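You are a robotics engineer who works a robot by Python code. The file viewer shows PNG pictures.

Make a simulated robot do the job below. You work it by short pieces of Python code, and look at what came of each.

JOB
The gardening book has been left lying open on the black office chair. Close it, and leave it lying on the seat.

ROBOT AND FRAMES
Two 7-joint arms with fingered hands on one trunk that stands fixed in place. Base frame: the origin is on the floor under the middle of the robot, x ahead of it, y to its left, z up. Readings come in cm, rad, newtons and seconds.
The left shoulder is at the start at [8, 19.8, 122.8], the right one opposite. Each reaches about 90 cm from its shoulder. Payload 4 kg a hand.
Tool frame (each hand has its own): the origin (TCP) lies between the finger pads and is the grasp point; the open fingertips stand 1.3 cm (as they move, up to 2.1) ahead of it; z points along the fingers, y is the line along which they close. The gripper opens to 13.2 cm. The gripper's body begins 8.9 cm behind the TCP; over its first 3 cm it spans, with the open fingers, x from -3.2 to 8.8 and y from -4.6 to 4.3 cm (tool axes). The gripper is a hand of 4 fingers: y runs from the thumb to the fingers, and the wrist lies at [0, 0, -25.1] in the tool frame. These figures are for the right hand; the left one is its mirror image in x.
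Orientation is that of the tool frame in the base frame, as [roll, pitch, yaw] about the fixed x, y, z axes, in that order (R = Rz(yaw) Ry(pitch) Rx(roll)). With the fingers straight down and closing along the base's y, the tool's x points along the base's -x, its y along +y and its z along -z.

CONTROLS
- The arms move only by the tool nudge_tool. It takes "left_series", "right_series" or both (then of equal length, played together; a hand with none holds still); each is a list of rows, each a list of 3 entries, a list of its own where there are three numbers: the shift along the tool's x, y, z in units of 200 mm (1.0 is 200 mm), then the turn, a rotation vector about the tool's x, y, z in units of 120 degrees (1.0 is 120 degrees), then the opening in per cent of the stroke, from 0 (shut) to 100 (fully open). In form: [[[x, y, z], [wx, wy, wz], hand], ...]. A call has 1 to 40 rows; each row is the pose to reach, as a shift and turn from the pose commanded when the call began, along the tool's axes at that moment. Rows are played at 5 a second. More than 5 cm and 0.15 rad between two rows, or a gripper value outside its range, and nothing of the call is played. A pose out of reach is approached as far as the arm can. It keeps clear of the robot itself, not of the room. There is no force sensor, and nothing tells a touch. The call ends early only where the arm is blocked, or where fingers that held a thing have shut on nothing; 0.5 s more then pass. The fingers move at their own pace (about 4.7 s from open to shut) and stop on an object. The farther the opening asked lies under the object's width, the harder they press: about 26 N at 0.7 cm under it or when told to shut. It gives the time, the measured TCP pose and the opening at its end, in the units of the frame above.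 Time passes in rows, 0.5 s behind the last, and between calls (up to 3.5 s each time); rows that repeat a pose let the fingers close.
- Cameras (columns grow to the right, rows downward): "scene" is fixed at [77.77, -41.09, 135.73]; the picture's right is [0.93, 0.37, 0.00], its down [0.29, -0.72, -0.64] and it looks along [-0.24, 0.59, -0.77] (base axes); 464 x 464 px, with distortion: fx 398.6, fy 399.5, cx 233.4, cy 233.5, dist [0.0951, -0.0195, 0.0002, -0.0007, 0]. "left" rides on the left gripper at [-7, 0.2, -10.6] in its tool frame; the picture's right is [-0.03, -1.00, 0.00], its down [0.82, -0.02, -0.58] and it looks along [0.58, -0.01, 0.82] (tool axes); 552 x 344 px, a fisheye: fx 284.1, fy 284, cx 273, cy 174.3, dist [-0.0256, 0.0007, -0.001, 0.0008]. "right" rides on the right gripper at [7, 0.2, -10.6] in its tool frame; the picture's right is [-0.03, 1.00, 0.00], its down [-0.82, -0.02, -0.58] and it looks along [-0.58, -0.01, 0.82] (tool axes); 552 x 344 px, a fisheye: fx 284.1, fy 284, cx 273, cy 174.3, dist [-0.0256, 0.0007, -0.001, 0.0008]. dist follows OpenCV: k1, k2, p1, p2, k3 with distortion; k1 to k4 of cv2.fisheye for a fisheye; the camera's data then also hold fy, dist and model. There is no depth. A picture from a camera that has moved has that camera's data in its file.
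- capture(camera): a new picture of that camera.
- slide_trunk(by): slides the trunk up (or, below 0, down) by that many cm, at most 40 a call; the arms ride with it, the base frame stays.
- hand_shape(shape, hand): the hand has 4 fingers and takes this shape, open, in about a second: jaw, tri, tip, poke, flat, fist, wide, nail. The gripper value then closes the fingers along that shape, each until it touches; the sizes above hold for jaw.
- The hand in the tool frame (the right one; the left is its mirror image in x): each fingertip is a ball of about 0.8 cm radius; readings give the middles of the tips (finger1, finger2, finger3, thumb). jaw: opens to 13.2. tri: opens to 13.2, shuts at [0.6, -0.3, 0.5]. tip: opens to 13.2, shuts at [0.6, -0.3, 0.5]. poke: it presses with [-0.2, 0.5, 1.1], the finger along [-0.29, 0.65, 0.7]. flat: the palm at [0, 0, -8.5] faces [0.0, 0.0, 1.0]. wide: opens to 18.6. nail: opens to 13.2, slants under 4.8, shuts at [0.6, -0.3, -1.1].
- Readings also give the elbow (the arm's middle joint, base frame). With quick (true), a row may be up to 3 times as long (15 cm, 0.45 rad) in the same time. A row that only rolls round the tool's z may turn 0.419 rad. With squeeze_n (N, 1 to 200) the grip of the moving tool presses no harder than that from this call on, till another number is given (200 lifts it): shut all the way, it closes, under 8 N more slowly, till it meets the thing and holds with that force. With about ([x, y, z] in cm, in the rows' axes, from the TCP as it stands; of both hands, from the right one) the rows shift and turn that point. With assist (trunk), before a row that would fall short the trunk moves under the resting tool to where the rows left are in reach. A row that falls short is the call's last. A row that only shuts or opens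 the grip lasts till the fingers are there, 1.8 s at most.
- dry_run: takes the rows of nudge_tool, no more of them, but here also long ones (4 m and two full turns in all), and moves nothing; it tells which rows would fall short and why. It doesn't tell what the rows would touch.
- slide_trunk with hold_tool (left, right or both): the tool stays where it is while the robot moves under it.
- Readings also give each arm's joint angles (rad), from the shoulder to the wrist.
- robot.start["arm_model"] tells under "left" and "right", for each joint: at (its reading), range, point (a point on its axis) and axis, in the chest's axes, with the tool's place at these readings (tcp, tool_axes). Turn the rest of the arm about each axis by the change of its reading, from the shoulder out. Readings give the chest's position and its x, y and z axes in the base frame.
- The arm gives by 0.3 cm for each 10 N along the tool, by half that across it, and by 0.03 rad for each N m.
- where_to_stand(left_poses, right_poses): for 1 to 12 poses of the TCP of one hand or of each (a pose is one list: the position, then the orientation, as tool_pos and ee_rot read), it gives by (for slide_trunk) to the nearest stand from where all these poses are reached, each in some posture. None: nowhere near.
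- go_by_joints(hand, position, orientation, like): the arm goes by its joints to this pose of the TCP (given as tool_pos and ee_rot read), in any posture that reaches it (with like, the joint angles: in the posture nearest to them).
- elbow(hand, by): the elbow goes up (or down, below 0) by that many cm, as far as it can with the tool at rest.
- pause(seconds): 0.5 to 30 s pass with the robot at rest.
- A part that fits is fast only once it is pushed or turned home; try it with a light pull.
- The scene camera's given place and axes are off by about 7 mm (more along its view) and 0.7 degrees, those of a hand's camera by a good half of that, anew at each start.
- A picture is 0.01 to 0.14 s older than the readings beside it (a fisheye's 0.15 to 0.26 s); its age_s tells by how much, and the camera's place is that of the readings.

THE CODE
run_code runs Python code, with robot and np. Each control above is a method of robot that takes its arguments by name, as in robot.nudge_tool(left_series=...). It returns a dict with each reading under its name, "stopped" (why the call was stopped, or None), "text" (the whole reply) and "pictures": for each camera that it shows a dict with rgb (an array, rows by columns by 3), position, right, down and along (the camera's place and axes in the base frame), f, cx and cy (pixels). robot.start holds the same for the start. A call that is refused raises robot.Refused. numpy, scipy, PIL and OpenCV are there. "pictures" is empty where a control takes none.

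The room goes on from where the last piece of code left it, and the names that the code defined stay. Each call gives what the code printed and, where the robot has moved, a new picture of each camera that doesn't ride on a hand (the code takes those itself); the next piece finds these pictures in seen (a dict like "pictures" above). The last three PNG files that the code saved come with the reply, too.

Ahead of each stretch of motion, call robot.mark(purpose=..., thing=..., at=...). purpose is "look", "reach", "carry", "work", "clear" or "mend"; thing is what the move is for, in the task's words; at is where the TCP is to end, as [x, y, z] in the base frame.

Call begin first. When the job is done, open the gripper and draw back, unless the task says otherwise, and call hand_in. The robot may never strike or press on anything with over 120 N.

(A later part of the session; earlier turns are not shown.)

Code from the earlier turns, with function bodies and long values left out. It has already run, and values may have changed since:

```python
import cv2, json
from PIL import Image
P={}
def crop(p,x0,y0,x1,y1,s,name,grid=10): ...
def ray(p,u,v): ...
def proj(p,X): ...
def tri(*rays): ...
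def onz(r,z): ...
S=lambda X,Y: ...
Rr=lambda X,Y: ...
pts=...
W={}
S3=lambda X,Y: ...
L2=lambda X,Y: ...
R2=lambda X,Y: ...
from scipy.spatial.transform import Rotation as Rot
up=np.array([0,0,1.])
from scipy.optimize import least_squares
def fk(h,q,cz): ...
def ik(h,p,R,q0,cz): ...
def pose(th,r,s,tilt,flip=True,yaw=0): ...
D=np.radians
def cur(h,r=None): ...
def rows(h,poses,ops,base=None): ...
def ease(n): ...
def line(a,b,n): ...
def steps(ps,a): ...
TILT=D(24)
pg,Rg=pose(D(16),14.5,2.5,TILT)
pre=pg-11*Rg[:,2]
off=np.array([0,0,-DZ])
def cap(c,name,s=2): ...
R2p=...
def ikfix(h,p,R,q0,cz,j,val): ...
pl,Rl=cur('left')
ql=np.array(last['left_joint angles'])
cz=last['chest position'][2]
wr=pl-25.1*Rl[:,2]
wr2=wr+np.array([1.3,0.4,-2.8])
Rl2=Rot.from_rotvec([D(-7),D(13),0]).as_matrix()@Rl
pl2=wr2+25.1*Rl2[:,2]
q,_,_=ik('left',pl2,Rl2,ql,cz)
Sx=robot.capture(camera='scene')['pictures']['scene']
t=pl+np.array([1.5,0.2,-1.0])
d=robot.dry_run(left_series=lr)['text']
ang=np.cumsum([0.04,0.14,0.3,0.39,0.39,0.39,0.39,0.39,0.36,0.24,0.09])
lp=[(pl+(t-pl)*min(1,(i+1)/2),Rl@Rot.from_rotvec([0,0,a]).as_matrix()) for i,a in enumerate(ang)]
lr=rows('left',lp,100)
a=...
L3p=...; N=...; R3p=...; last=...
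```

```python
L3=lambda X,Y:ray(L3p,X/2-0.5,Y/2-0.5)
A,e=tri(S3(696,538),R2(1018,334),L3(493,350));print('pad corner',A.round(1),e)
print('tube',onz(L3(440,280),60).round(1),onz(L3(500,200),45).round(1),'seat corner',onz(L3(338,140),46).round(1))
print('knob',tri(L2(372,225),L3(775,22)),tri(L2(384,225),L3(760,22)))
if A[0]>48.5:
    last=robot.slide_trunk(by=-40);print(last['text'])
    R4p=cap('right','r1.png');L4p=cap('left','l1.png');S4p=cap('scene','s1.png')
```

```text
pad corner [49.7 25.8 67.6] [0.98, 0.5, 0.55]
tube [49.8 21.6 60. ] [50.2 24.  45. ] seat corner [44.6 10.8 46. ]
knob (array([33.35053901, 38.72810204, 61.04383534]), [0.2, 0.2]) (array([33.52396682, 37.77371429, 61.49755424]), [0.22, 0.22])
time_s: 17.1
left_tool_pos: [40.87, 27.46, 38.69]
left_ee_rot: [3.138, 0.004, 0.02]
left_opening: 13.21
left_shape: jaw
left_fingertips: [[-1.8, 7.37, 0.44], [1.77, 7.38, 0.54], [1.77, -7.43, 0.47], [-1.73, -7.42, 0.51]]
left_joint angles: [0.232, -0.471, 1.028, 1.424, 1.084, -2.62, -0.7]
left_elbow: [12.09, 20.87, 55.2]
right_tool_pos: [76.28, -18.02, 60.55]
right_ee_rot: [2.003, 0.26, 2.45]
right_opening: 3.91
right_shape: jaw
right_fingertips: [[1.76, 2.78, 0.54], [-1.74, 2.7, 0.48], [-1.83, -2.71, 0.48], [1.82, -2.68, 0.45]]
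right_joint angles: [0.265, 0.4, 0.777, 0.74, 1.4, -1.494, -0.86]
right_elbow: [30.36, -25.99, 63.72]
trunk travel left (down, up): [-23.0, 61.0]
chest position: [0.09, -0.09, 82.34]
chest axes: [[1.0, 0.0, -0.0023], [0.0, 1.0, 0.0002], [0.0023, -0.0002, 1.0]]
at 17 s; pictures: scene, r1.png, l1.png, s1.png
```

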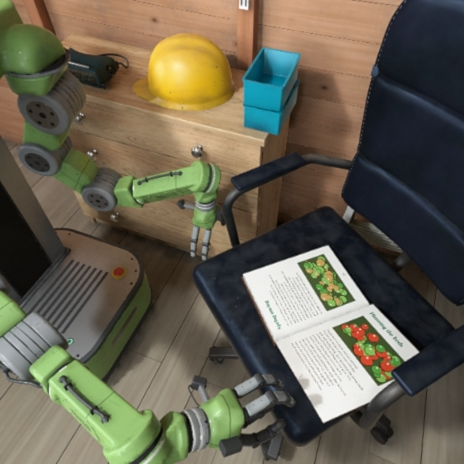

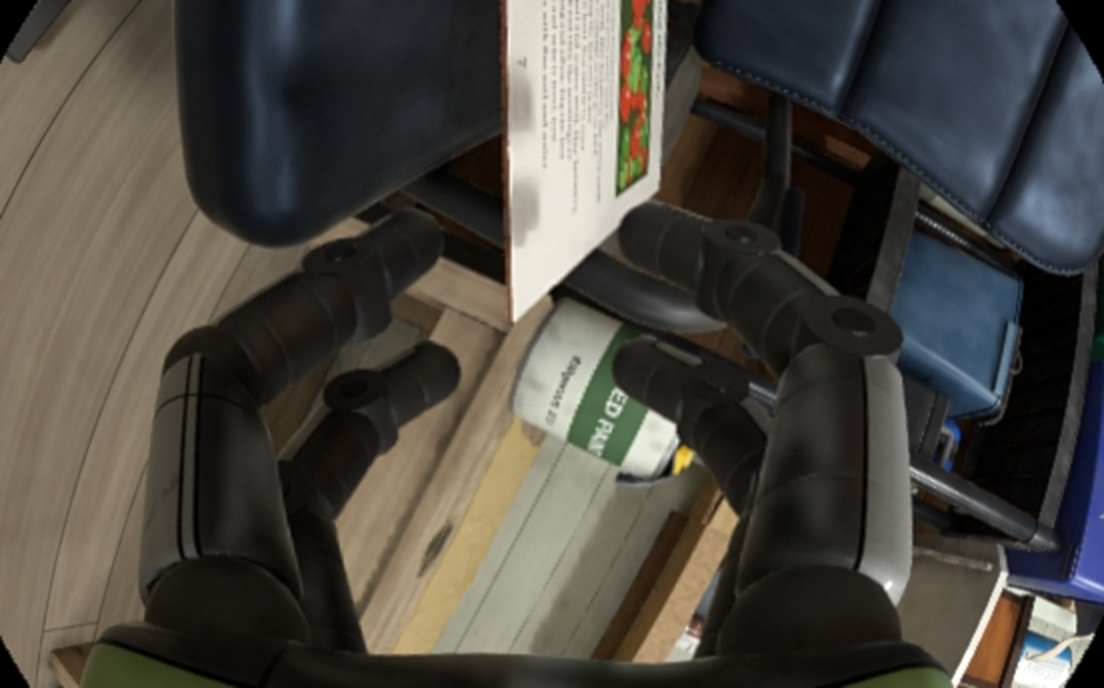

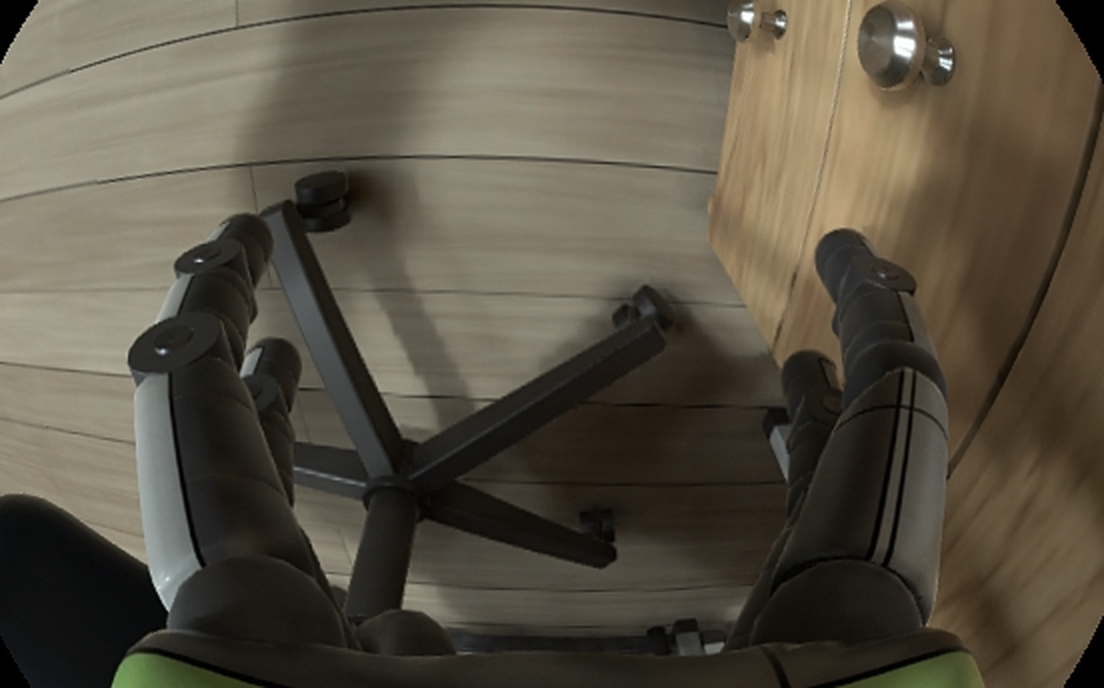

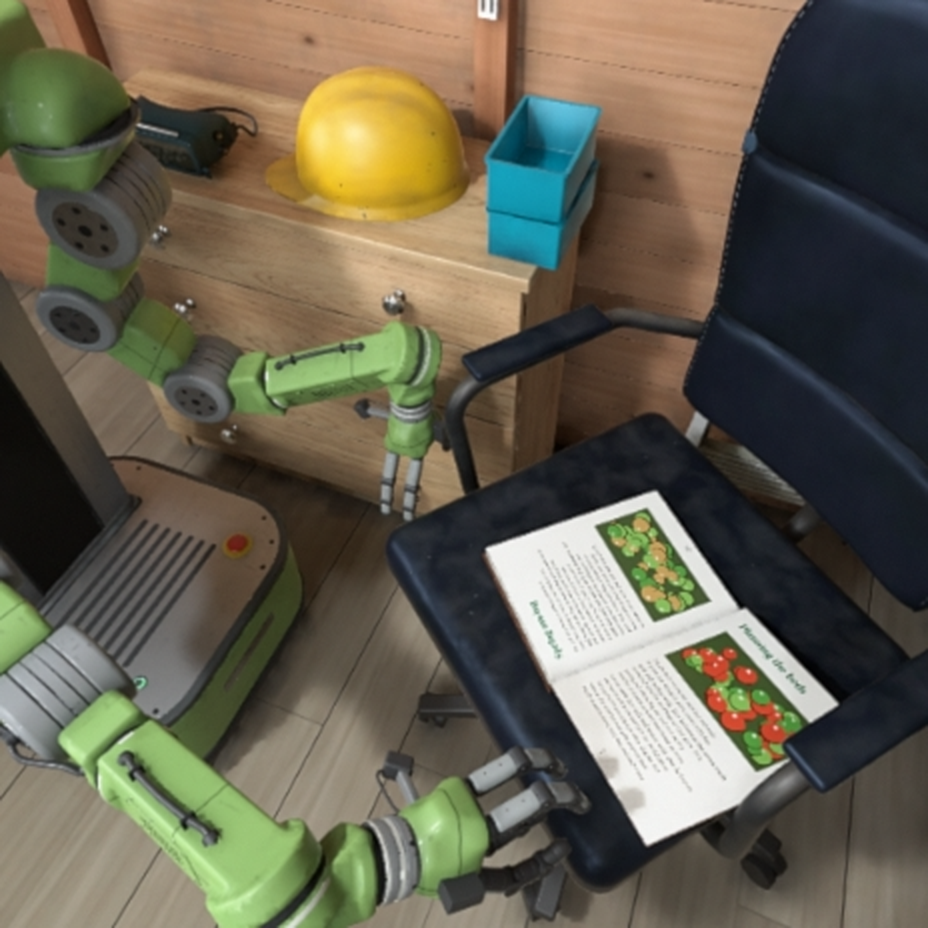

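```python
def px2(X,Y,s=2,x0=0,y0=0): return np.array([x0+X/s-0.5,y0+Y/s-0.5])
obs=[]  # cam, picture, point name or xyz, pixel, sigma
for k,(a,b) in pts.items():
    if k!='cover_back': obs.append(('scene',P['scene'],k,px2(*a,6,225,230),0.6))
    obs.append(('right',P['right'],k,px2(*b,6,245,135),0.6))
obs+= [('scene',P['scene'],'farL_back',px2(620,90,6,225,230),0.6),('right',P['right'],'tom4',px2(479,952,6,245,135),0.6)]
for pic,cam,dd in [(R2p,'right',{'cover_front':(512,448),'cover_back':(652,504),'gutter_front':(615,308),'tom3':(603,469),'tom4':(640,485)}),
 (R3p,'right',{'cover_front':(79,116),'cover_back':(294,69),'tom3':(201,64),'tom4':(264,54)}),
 (R4p,'right',{'cover_front':(514,321),'cover_back':(659,192),'tom3':(616,196),'tom4':(647,175)}),
 (L3p,'left',{'farL_front':(337,315),'farL_back':(528,479),'gutter_back_cover':(410,551),'grn1':(350,494),'grn2':(405,531)})]:
    for k,a in dd.items(): obs.append((cam,pic,k,px2(*a),0.8))
p,R=cur('right');ft=[p+R@t for t in last['right_fingertips']]
for X,a in zip(ft,[(651,236),(643,366),(431,371),(410,241)]): obs.append(('right',R4p,X,px2(*a),2))
p0l,R0l=cur('left',robot.start)
for t_,a in zip(robot.start['left_fingertips'],[(645,296),(601,287),(515,394),(561,406)]): obs.append(('scene',P['scene'],p0l+R0l@t_,px2(*a,3),1))
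ph,Rh=np.array([76.32,-17.89,100.32]),Rot.from_euler('xyz',[2.004,0.258,2.452]).as_matrix()
for i,a in {1:(668,546),2:(627,636),3:(585,592)}.items(): obs.append(('scene',P['scene'],ph+Rh@last['right_fingertips'][i],px2(*a),1.5))
names=sorted({o[2] for o in obs if isinstance(o[2],str)})
W['farL_back']=np.array([76.7,29.3,51.3]);W['tom4']=np.array([99,0,56.])
cams=['scene','right','left']
def adj(p,c):
    M=np.stack([p['right'],p['down'],p['along']],1);M2=M@Rot.from_rotvec(c[3:]).as_matrix()
    return dict(p,position=p['position']+M@c[:3],right=M2[:,0],down=M2[:,1],along=M2[:,2])
def res(x):
    C=x[:18].reshape(3,6);X=x[18:].reshape(-1,3);r=[]
    for cam,pic,k,uv,sg in obs:
        r+=list((proj(adj(pic,C[cams.index(cam)]),X[names.index(k)] if isinstance(k,str) else k)[0]-uv)/sg)
    return np.r_[r,(C/np.array([[.5,.5,.9,.009,.009,.009]]+[[.3,.3,.5,.005,.005,.005]]*2)).ravel()]
s=least_squares(res,np.r_[np.zeros(18),np.array([W[k] for k in names]).ravel()],loss='soft_l1')
C=dict(zip(cams,s.x[:18].reshape(3,6)));B=dict(zip(names,s.x[18:].reshape(-1,3)))
print({k:c.round(3) for k,c in C.items()},np.sqrt(np.mean(s.fun**2)),np.abs(s.fun).max())
H0=B['gutter_front'].copy();u=(B['gutter_back_cover']-H0)+(B['farL_back']-B['farL_front'])+(B['cover_back']-B['cover_front']);print(u/3);u[2]=0;u/=np.linalg.norm(u);v=np.array([u[1],-u[0],0])
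for k in names: d=B[k]-H0;print(k,B[k].round(2),np.round([d@u,d@v,d[2]],2))
crop(R4p,190,0,380,190,6,'b.png')
```

```text
{'scene': array([-0.075, -0.131,  0.534, -0.008, -0.006,  0.001]), 'right': array([ 0.545,  0.311, -0.263, -0.004, -0.005,  0.   ]), 'left': array([-0.002,  0.37 ,  0.236, -0.001,  0.002, -0.004])} 0.6033708022646214 3.041045897635115
[17.85704525 16.99487101  0.30008236]
bottom_cover_front [58.26 10.76 49.97] [ -0.15 -19.3   -2.34]
bottom_spine [71.65 -3.25 50.2 ] [-0.1   0.07 -2.11]
cover_back [102.82   0.56  57.76] [25.1  18.81  5.45]
cover_front [ 84.61 -16.78  57.79] [-0.04 18.82  5.48]
farL_back [76.14 27.38 52.06] [ 24.26 -19.02  -0.25]
farL_front [58.64 10.89 51.35] [  0.22 -19.14  -0.96]
grn1 [80.43  8.52 52.03] [14.37 -2.39 -0.28]
grn2 [85.9  13.82 51.95] [21.99 -2.47 -0.36]
gutter_back_cover [89.54 14.04 52.54] [24.77 -0.11  0.23]
gutter_front [71.67 -3.12 52.31] [0. 0. 0.]
speck [59.64  5.   50.12] [ -3.11 -14.18  -2.19]
speck2 [60.    2.66 50.1 ] [ -4.46 -12.24  -2.21]
tom1 [82.33  4.38 53.1 ] [12.89  1.92  0.79]
tom2 [88.01  9.77 53.14] [20.73  1.93  0.83]
tom3 [92.7  -6.27 57.23] [13.07 16.78  4.92]
tom4 [98.51 -0.91 57.14] [20.97 16.9   4.83]
at 17 s; pictures: b.png
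```

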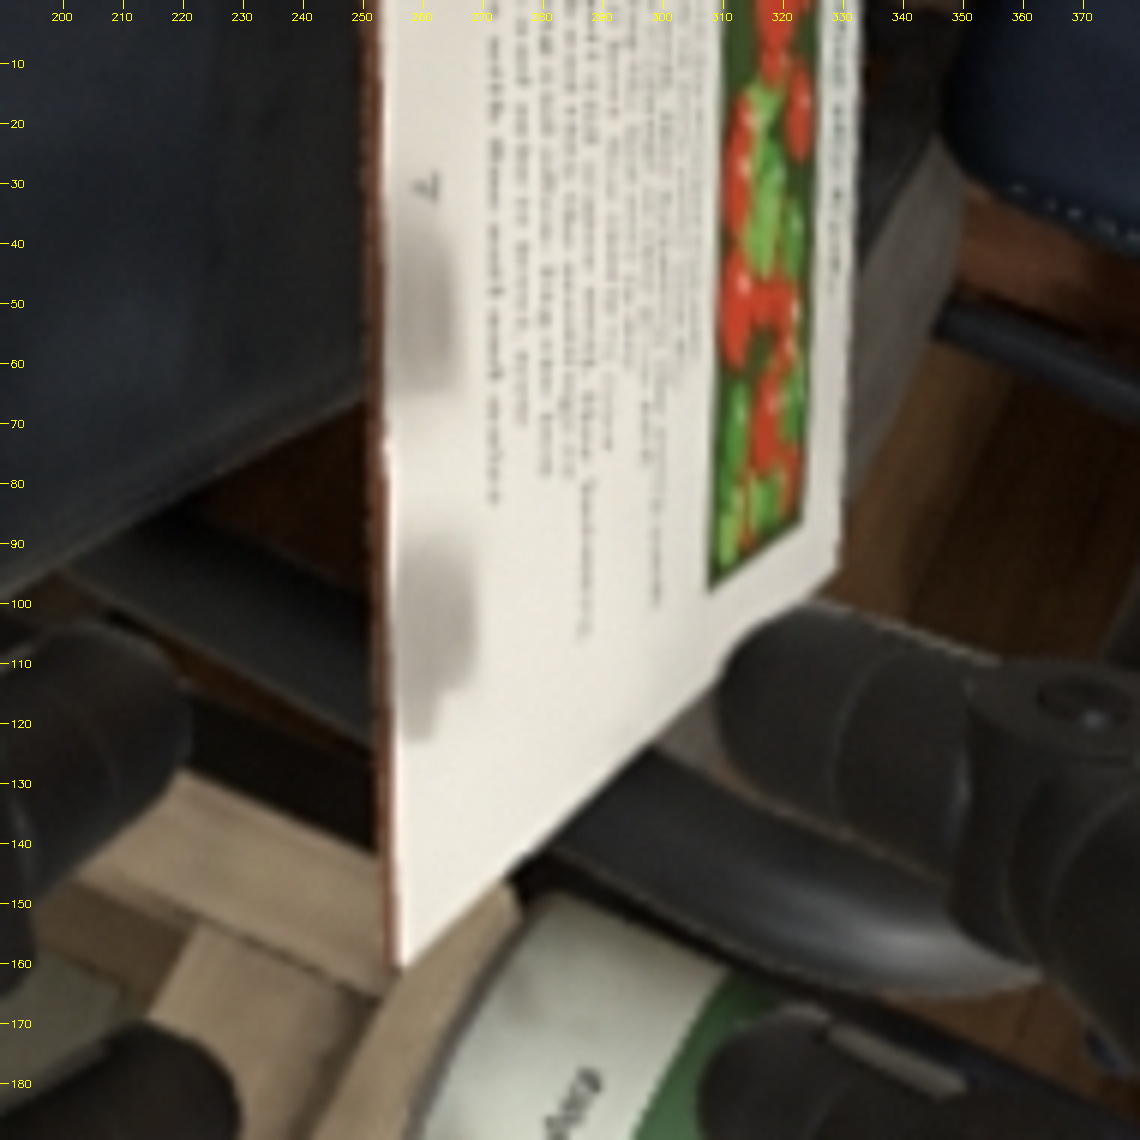

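```python
p,R=cur('right');ap=adj(R4p,C['right'])
for n,a,x in [('pip+',(853,322),2.7),('dip+',(741,236),2.7),('dip-',(337,255),2.7),('pip-',(215,365),1.8)]:
    o,d=ray(ap,*px2(*a));o=R.T@(o-p);d=R.T@d;print(n,(o+d*(x-o[0])/d[0]).round(1))
pg,Rg=pose(D(16),15,3.2,TILT);pg=pg+np.array([0,0,0.3])
print(pg,R.T@(pg-p),'edge in tool',R.T@(H0+15*(np.cos(D(16.2))*v+np.sin(D(16.2))*up)-p))
robot.mark(purpose='reach',thing='raised cover of the gardening book',at=pg.round(1).tolist())
last=robot.nudge_tool(right_series=rows('right',line(cur('right'),(pg,Rg),8),[30]*6+[24,18]));print(last['text'])
R5p=cap('right','r1.png');S5p=cap('scene','s1.png')
```

```text
pip+ [ 2.7  5.1 -4.4]
dip+ [ 2.7  4.1 -1.4]
dip- [ 2.7 -3.5 -1.8]
pip- [ 1.8 -5.5 -4. ]
[ 83.92793192 -11.36185888  56.74420777] [-0.61068704  0.46765784 10.80343083] edge in tool [-0.16684515 -0.99001426  7.97840796]
time_s: 19.8
left_tool_pos: [40.91, 27.6, 38.67]
left_ee_rot: [3.14, 0.004, 0.021]
left_opening: 13.21
left_shape: jaw
left_fingertips: [[-1.8, 7.37, 0.44], [1.77, 7.38, 0.54], [1.77, -7.43, 0.47], [-1.73, -7.42, 0.51]]
left_joint angles: [0.234, -0.469, 1.025, 1.424, 1.082, -2.618, -0.705]
left_elbow: [12.17, 20.66, 55.49]
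right_tool_pos: [83.91, -11.36, 56.55]
right_ee_rot: [2.006, 0.257, 2.45]
right_opening: 2.35
right_shape: jaw
right_fingertips: [[1.79, 2.01, 0.53], [-1.87, 1.94, 0.57], [-1.77, -2.14, 0.58], [1.76, -2.04, 0.5]]
right_joint angles: [0.124, 0.791, 0.396, 0.48, 1.318, -1.18, -1.114]
right_elbow: [36.46, -23.31, 67.57]
right joints allow a turn about the tool's z of: [4.189, -1.92]
trunk travel left (down, up): [-23.0, 61.0]
chest position: [0.12, -0.08, 82.34]
chest axes: [[1.0, 0.0, -0.0027], [0.0, 1.0, 0.0], [0.0027, 0.0, 1.0]]
at 20 s; pictures: scene, r1.png, s1.png
```

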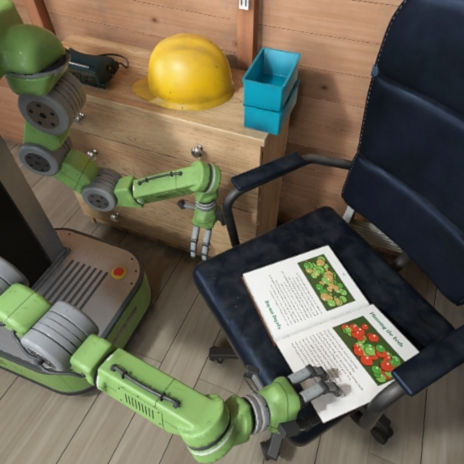

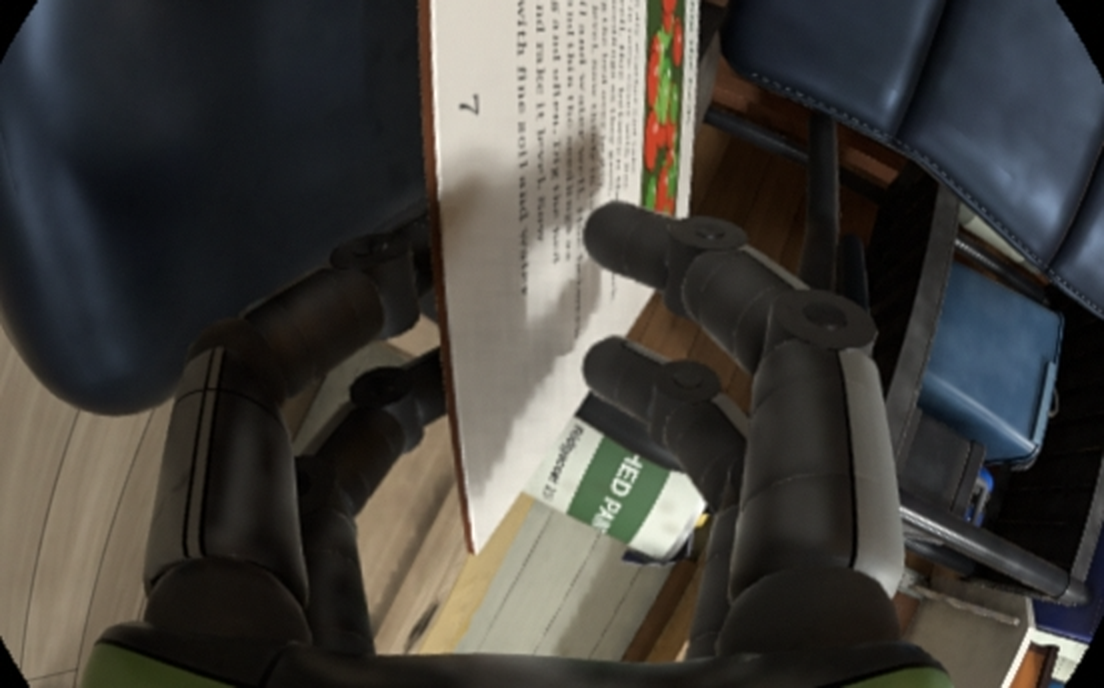

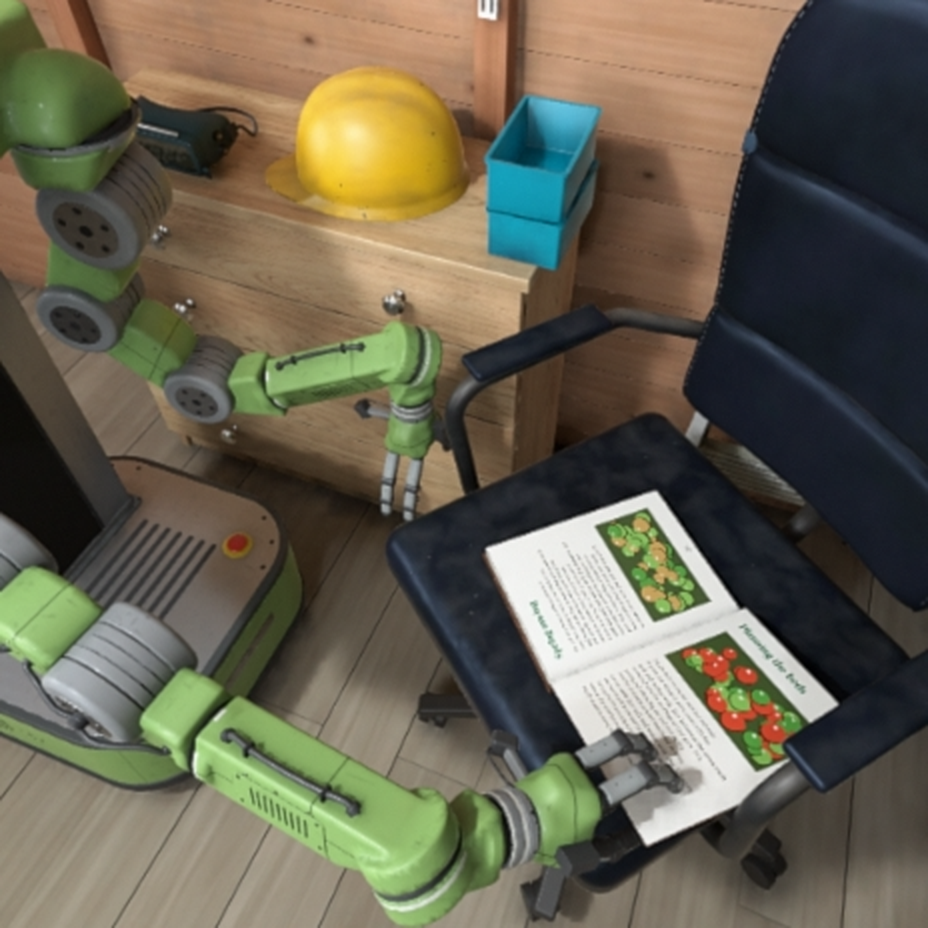

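```python
N=25
w=np.minimum(1,np.minimum((np.arange(N)+0.7)/4,(N-np.arange(N)-0.4)/5));f=np.cumsum(w)/w.sum()
def arcpose(e,th1=166):
    k=np.clip((e-0.6)/0.4,0,1)
    return pose(D(16.5+(th1-16.5)*e),15+0.8*k,3.2-0.6*k,TILT+D(4)*k)
arc=[arcpose(e) for e in f];print(steps(arc,cur('right')))
q=np.array(last['right_joint angles'])
for i,(p,R) in enumerate(arc):
    q,e1,e2=ik('right',p,R,q,82.34)
    if i%4==0: print(q.round(2),round(e1,2))
p,R=arc[-1]
for n,x,rad in [('tip in',[1.8,2,.5],.8),('tip out',[-1.8,2,.5],.8),('dip',[-1.8,3.6,-1.4],1.0),('pip',[-1.8,5.1,-4.3],1.2),('palm',[-3.2,4.6,-9],0)]:
    d=p+R@x-H0;print(n,np.round([d@u,d@v,H0[2]+d[2]-rad],2))
print(robot.dry_run(right_series=rows('right',arc+[(p-5*u,R),(p-9*u+6*up,R)],18))['text'])
print(robot.dry_run(right_series=rows('right',arc+[(p,R@Rot.from_rotvec([0,0,-0.2]).as_matrix())],18))['text'])
```

```text
(np.float64(1.9470761829504435), 0.12572549513628795)
[ 0.12  0.79  0.39  0.48  1.31 -1.18 -1.13] 0.0
[ 0.09  0.66  0.54  0.67  1.24 -1.3  -1.27] 0.0
[ 0.02  0.49  0.68  0.91  1.17 -1.42 -1.5 ] 0.0
[-0.09  0.33  0.74  1.16  1.07 -1.48 -1.81] 0.0
[-0.22  0.18  0.73  1.35  0.94 -1.48 -2.19] 0.0
[-0.32  0.08  0.64  1.48  0.82 -1.4  -2.66] 0.0
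[-0.35  0.05  0.59  1.51  0.77 -1.34 -2.9 ] 0.0
tip in [  1.93 -14.07  53.  ]
tip out [  2.33 -17.56  53.77]
dip [ -0.07 -17.95  53.09]
pip [ -3.32 -18.31  52.97]
palm [ -7.08 -19.55  57.1 ]
every row is in reach
right fingertips at the last pose, as now bent (base frame): [[56.9, 2.3, 59.9], [54.8, 5.1, 60.7], [56.9, 5.7, 64.2], [58.9, 2.8, 63.4]]
every row is in reach
right fingertips at the last pose, as now bent (base frame): [[63.8, 8.3, 54.2], [61.4, 11.0, 54.3], [63.0, 12.2, 57.9], [65.3, 9.4, 57.7]]
at 20 s; pictures: scene
```

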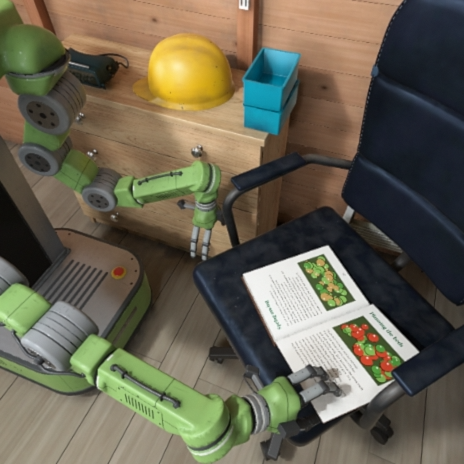

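```python
arc=[arcpose(e,167) for e in f]
robot.mark(purpose='work',thing='cover of the gardening book, folded shut',at=arc[-1][0].round(1).tolist())
last=robot.nudge_tool(right_series=rows('right',arc,18));print(last['text'])
R6p=cap('right','r1.png');S6p=cap('scene','s1.png')
```

```text
time_s: 25.1
left_tool_pos: [40.9, 27.62, 38.64]
left_ee_rot: [3.138, 0.004, 0.021]
left_opening: 13.21
left_shape: jaw
left_fingertips: [[-1.8, 7.37, 0.44], [1.77, 7.38, 0.54], [1.77, -7.43, 0.47], [-1.73, -7.42, 0.51]]
left_joint angles: [0.234, -0.468, 1.025, 1.422, 1.082, -2.618, -0.705]
left_elbow: [12.17, 20.66, 55.49]
right_tool_pos: [62.97, 9.99, 55.87]
right_ee_rot: [-2.071, 0.204, -0.921]
right_opening: 2.42
right_shape: jaw
right_fingertips: [[1.79, 2.01, 0.53], [-1.86, 1.92, 0.55], [-1.75, -1.9, 0.53], [1.76, -2.04, 0.5]]
right_joint angles: [-0.356, 0.045, 0.592, 1.504, 0.768, -1.328, -2.913]
right_elbow: [20.75, -15.02, 54.3]
right joints allow a turn about the tool's z of: [6.109, 0.0]
trunk travel left (down, up): [-23.0, 61.0]
chest position: [0.21, 0.05, 82.44]
chest axes: [[1.0, 0.0, -0.0019], [0.0, 1.0, -0.0006], [0.0019, 0.0006, 1.0]]
at 25 s; pictures: scene, r1.png, s1.png
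```

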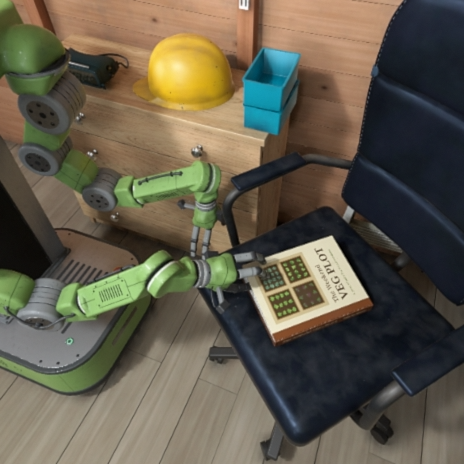

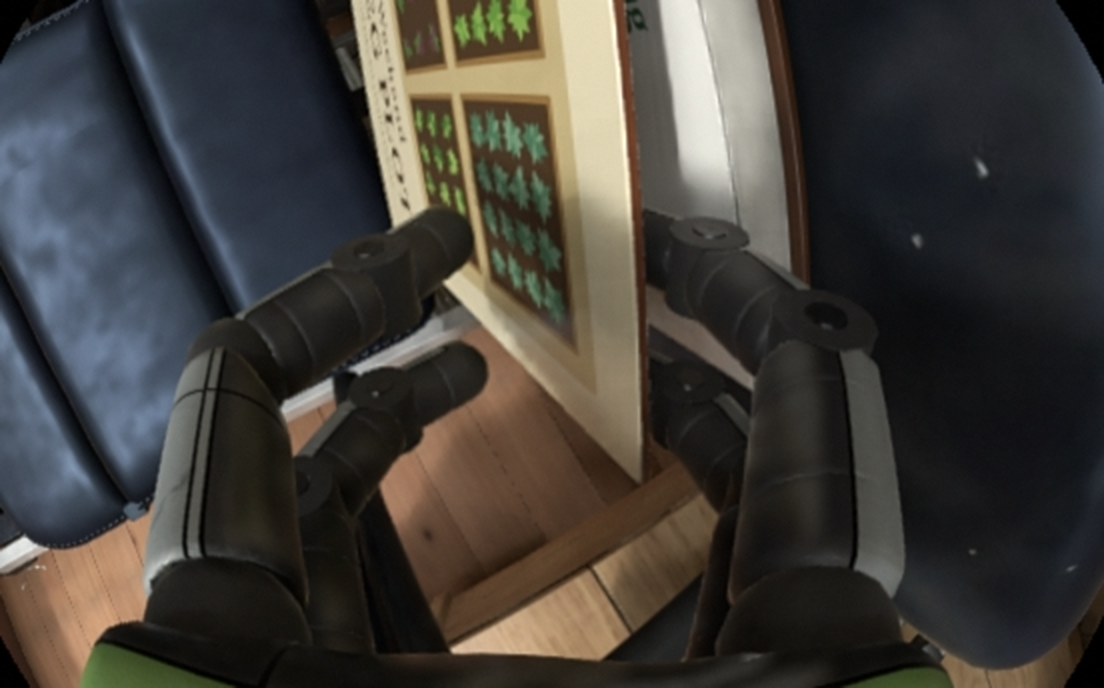

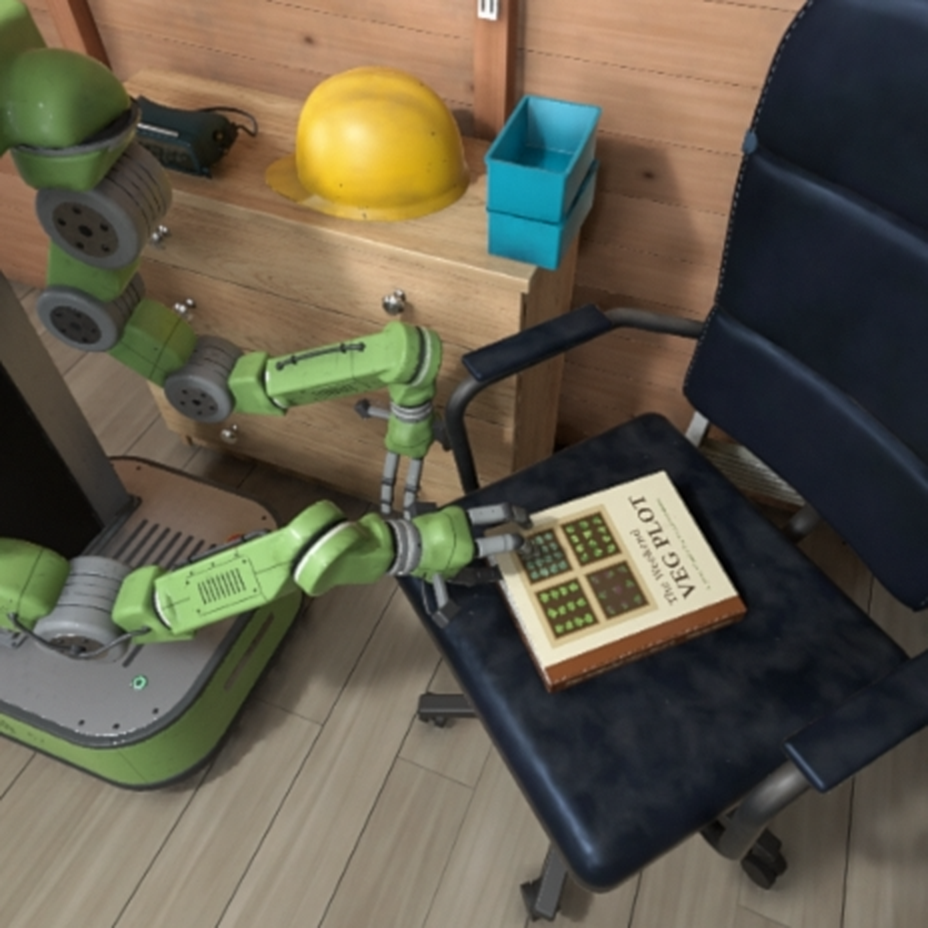

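```python
p,R=cur('right')
way=[(0.4,0,0,18),(1.2,0,0,18),(2.0,0,0,18),(2.7,0,-0.1,18),(3.4,0,-0.2,18),(4.3,0,-0.1,18),(5.5,0.3,0.6,18),(6.8,1,2,25),(8,2,4,40),(9.1,3.2,6,55),(10,4.4,7.8,70),(10.6,5.3,9.1,85),(10.9,5.8,9.8,100),(11,6,10,100)]
ps=[(p-a*u+b*v+c*up,R@Rot.from_rotvec([0,0,0.04*a/2]).as_matrix()) for a,b,c,_ in way]
ps=[(x,R@Rot.from_rotvec([0,0,0.03*max(0,w_[0]-3)]).as_matrix()) for (x,_),w_ in zip(ps,way)]
rr=rows('right',ps,[w_[3] for w_ in way])
d=robot.dry_run(right_series=rr)['text'];print(d)
if d.startswith('every'):
    robot.mark(purpose='clear',thing='closed gardening book',at=ps[-1][0].round(1).tolist())
    last=robot.nudge_tool(right_series=rr);print(last['text'])
    R7p=cap('right','r1.png');S7p=cap('scene','s1.png');crop(S7p,225,220,395,370,7,'a.png')
```

```text
every row is in reach
right fingertips at the last pose, as now bent (base frame): [[59.1, -3.1, 63.5], [57.4, -0.2, 64.9], [59.9, -0.4, 68.1], [61.6, -3.2, 66.6]]
time_s: 28.5
left_tool_pos: [40.9, 27.61, 38.66]
left_ee_rot: [3.138, 0.004, 0.021]
left_opening: 13.21
left_shape: jaw
left_fingertips: [[-1.8, 7.37, 0.44], [1.77, 7.38, 0.54], [1.77, -7.43, 0.47], [-1.73, -7.42, 0.51]]
left_joint angles: [0.234, -0.468, 1.025, 1.422, 1.082, -2.618, -0.705]
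left_elbow: [12.17, 20.66, 55.49]
right_tool_pos: [59.16, -2.04, 66.09]
right_ee_rot: [-2.106, 0.411, -1.041]
right_opening: 11.65
right_shape: jaw
right_fingertips: [[1.85, 7.13, 0.47], [-1.77, 7.14, 0.49], [-1.76, -7.07, 0.42], [1.87, -7.07, 0.51]]
right_joint angles: [-0.068, -0.103, 0.902, 1.655, 1.169, -1.812, -2.524]
right_elbow: [20.82, -18.82, 56.49]
right joints allow a turn about the tool's z of: [5.76, -0.524]
trunk travel left (down, up): [-23.0, 61.0]
chest position: [0.19, 0.02, 82.44]
chest axes: [[1.0, 0.0, -0.0017], [0.0, 1.0, -0.0003], [0.0017, 0.0003, 1.0]]
at 29 s; pictures: scene, r1.png, s1.png, a.png
```

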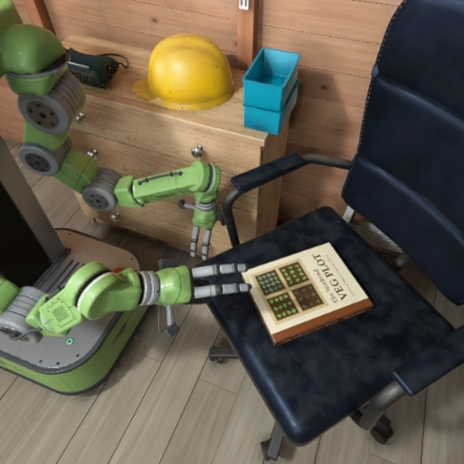

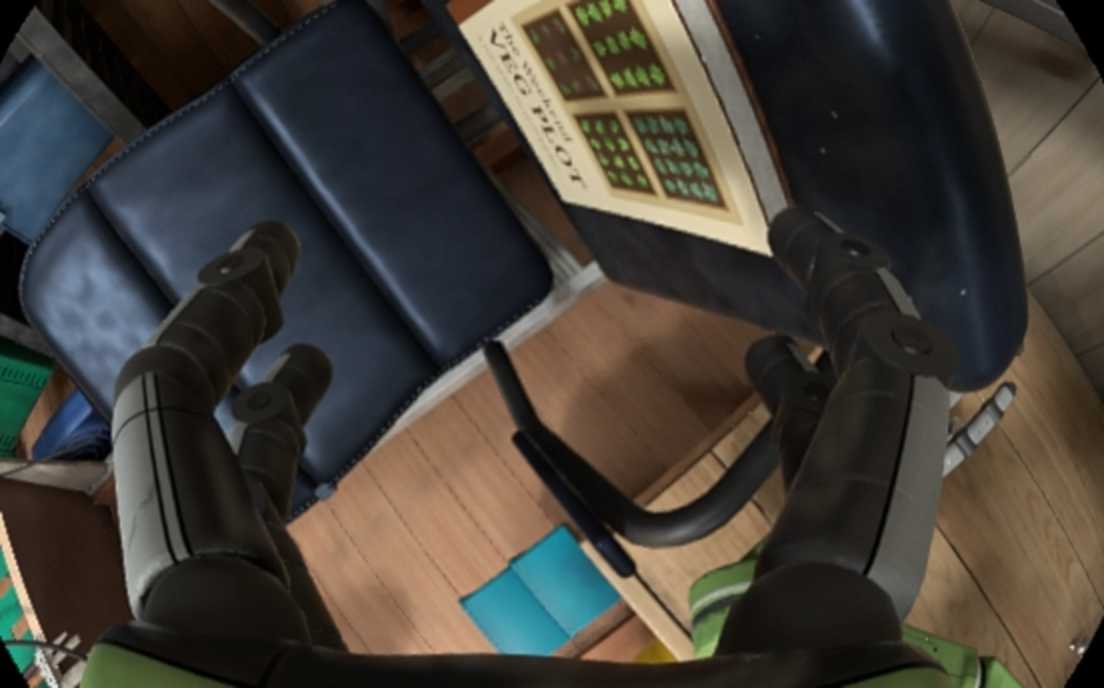

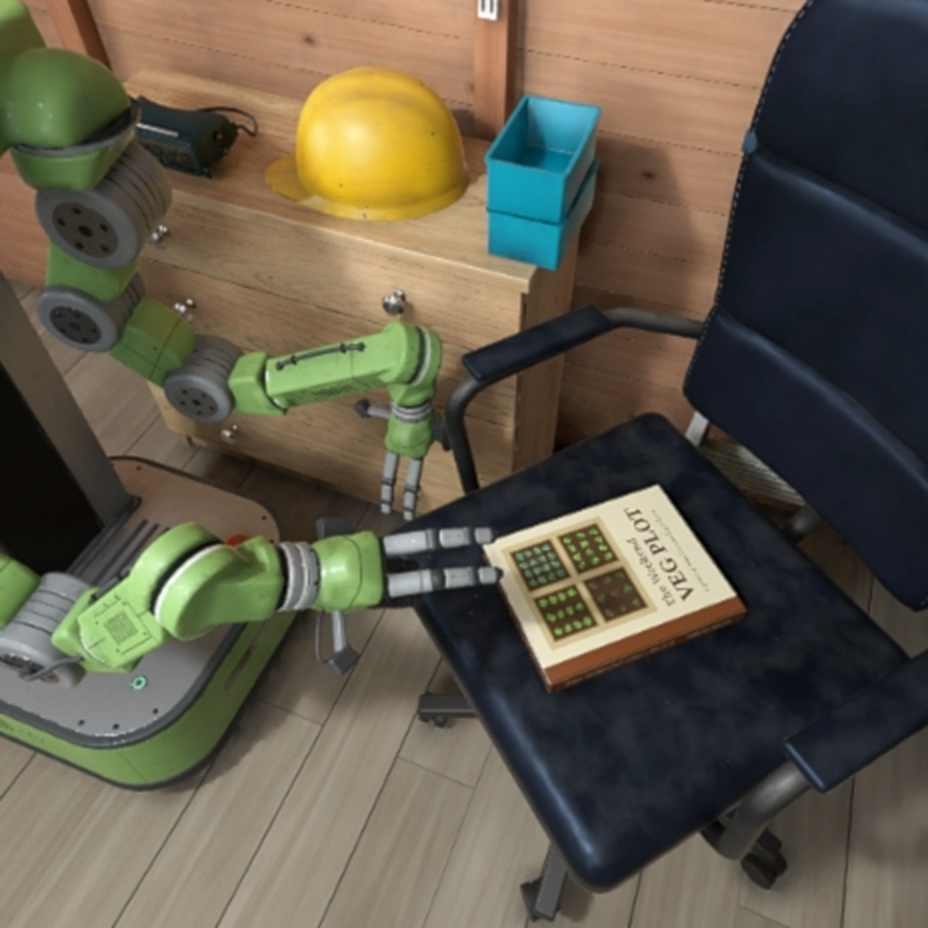

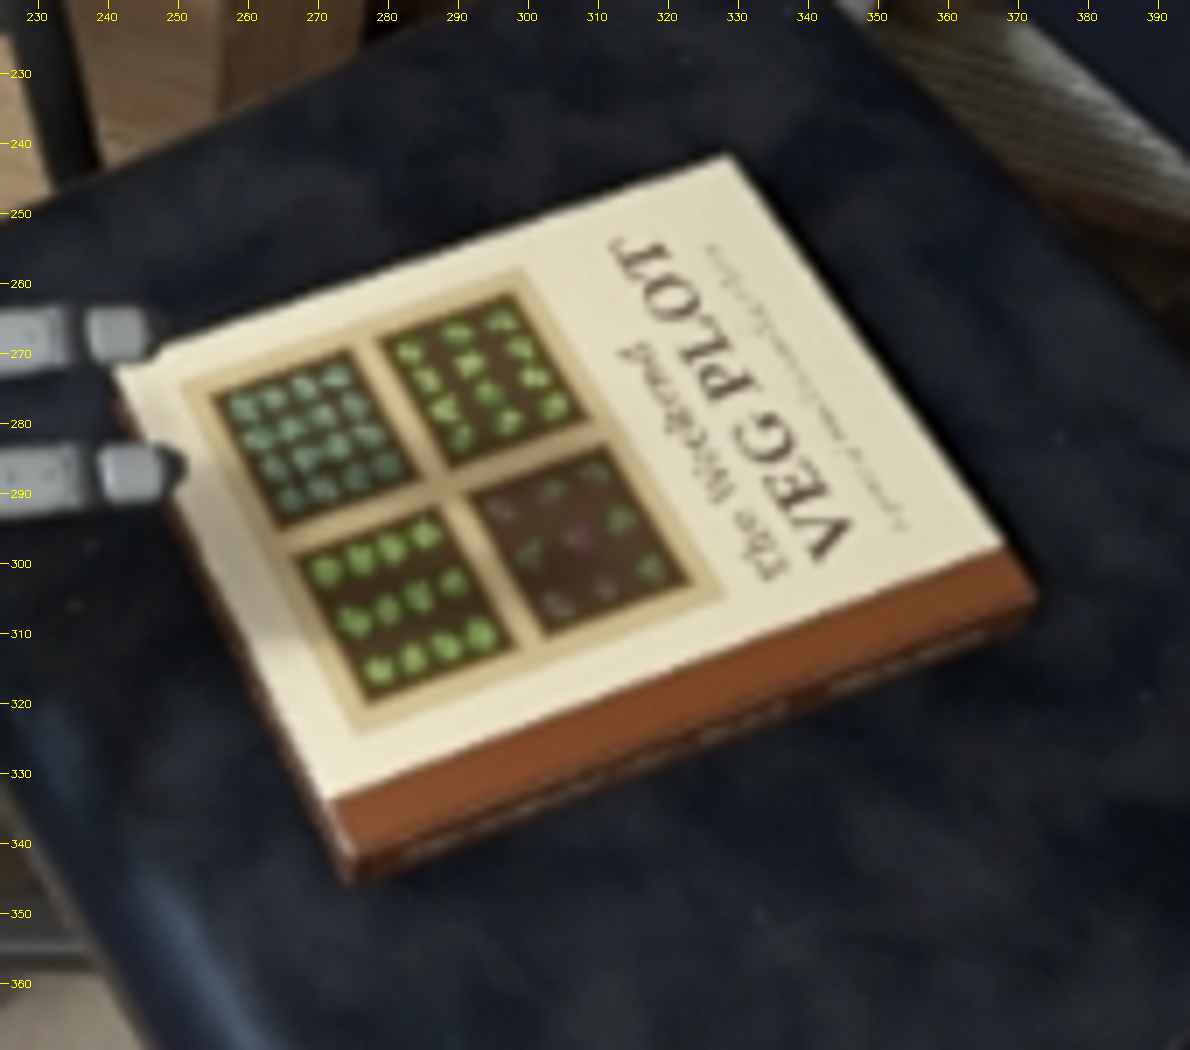

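```python
X,e=tri(ray(adj(S7p,C['scene']),*px2(729,153,7,225,220)),ray(adj(R7p,C['right']),*px2(563,201)));print('free corner',X.round(2),e,'hinge z',H0[2].round(2))
X,e=tri(ray(adj(S7p,C['scene']),*px2(180,384,7,225,220)),ray(adj(R7p,C['right']),*px2(741,224)));print('picture corner',X.round(2),e)
r=robot.capture(camera='right');crop(r['pictures']['right'],290,0,430,140,7,'b.png',0)
```

```text
free corner [76.13 28.15 52.44] [0.05, 0.05] hinge z 52.31
picture corner [60.65 10.97 52.34] [0.0, 0.0]
at 29 s; pictures: b.png
```

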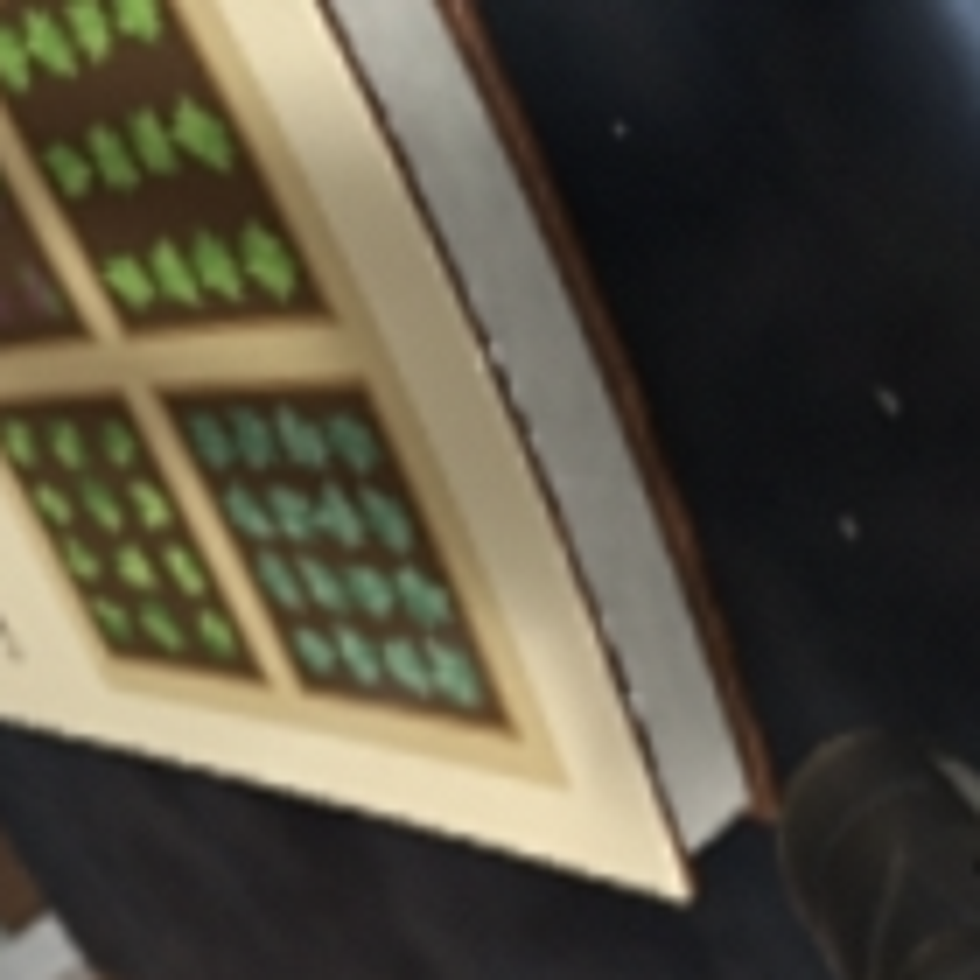

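Request:
hand_in()

```text
Handed in.
```

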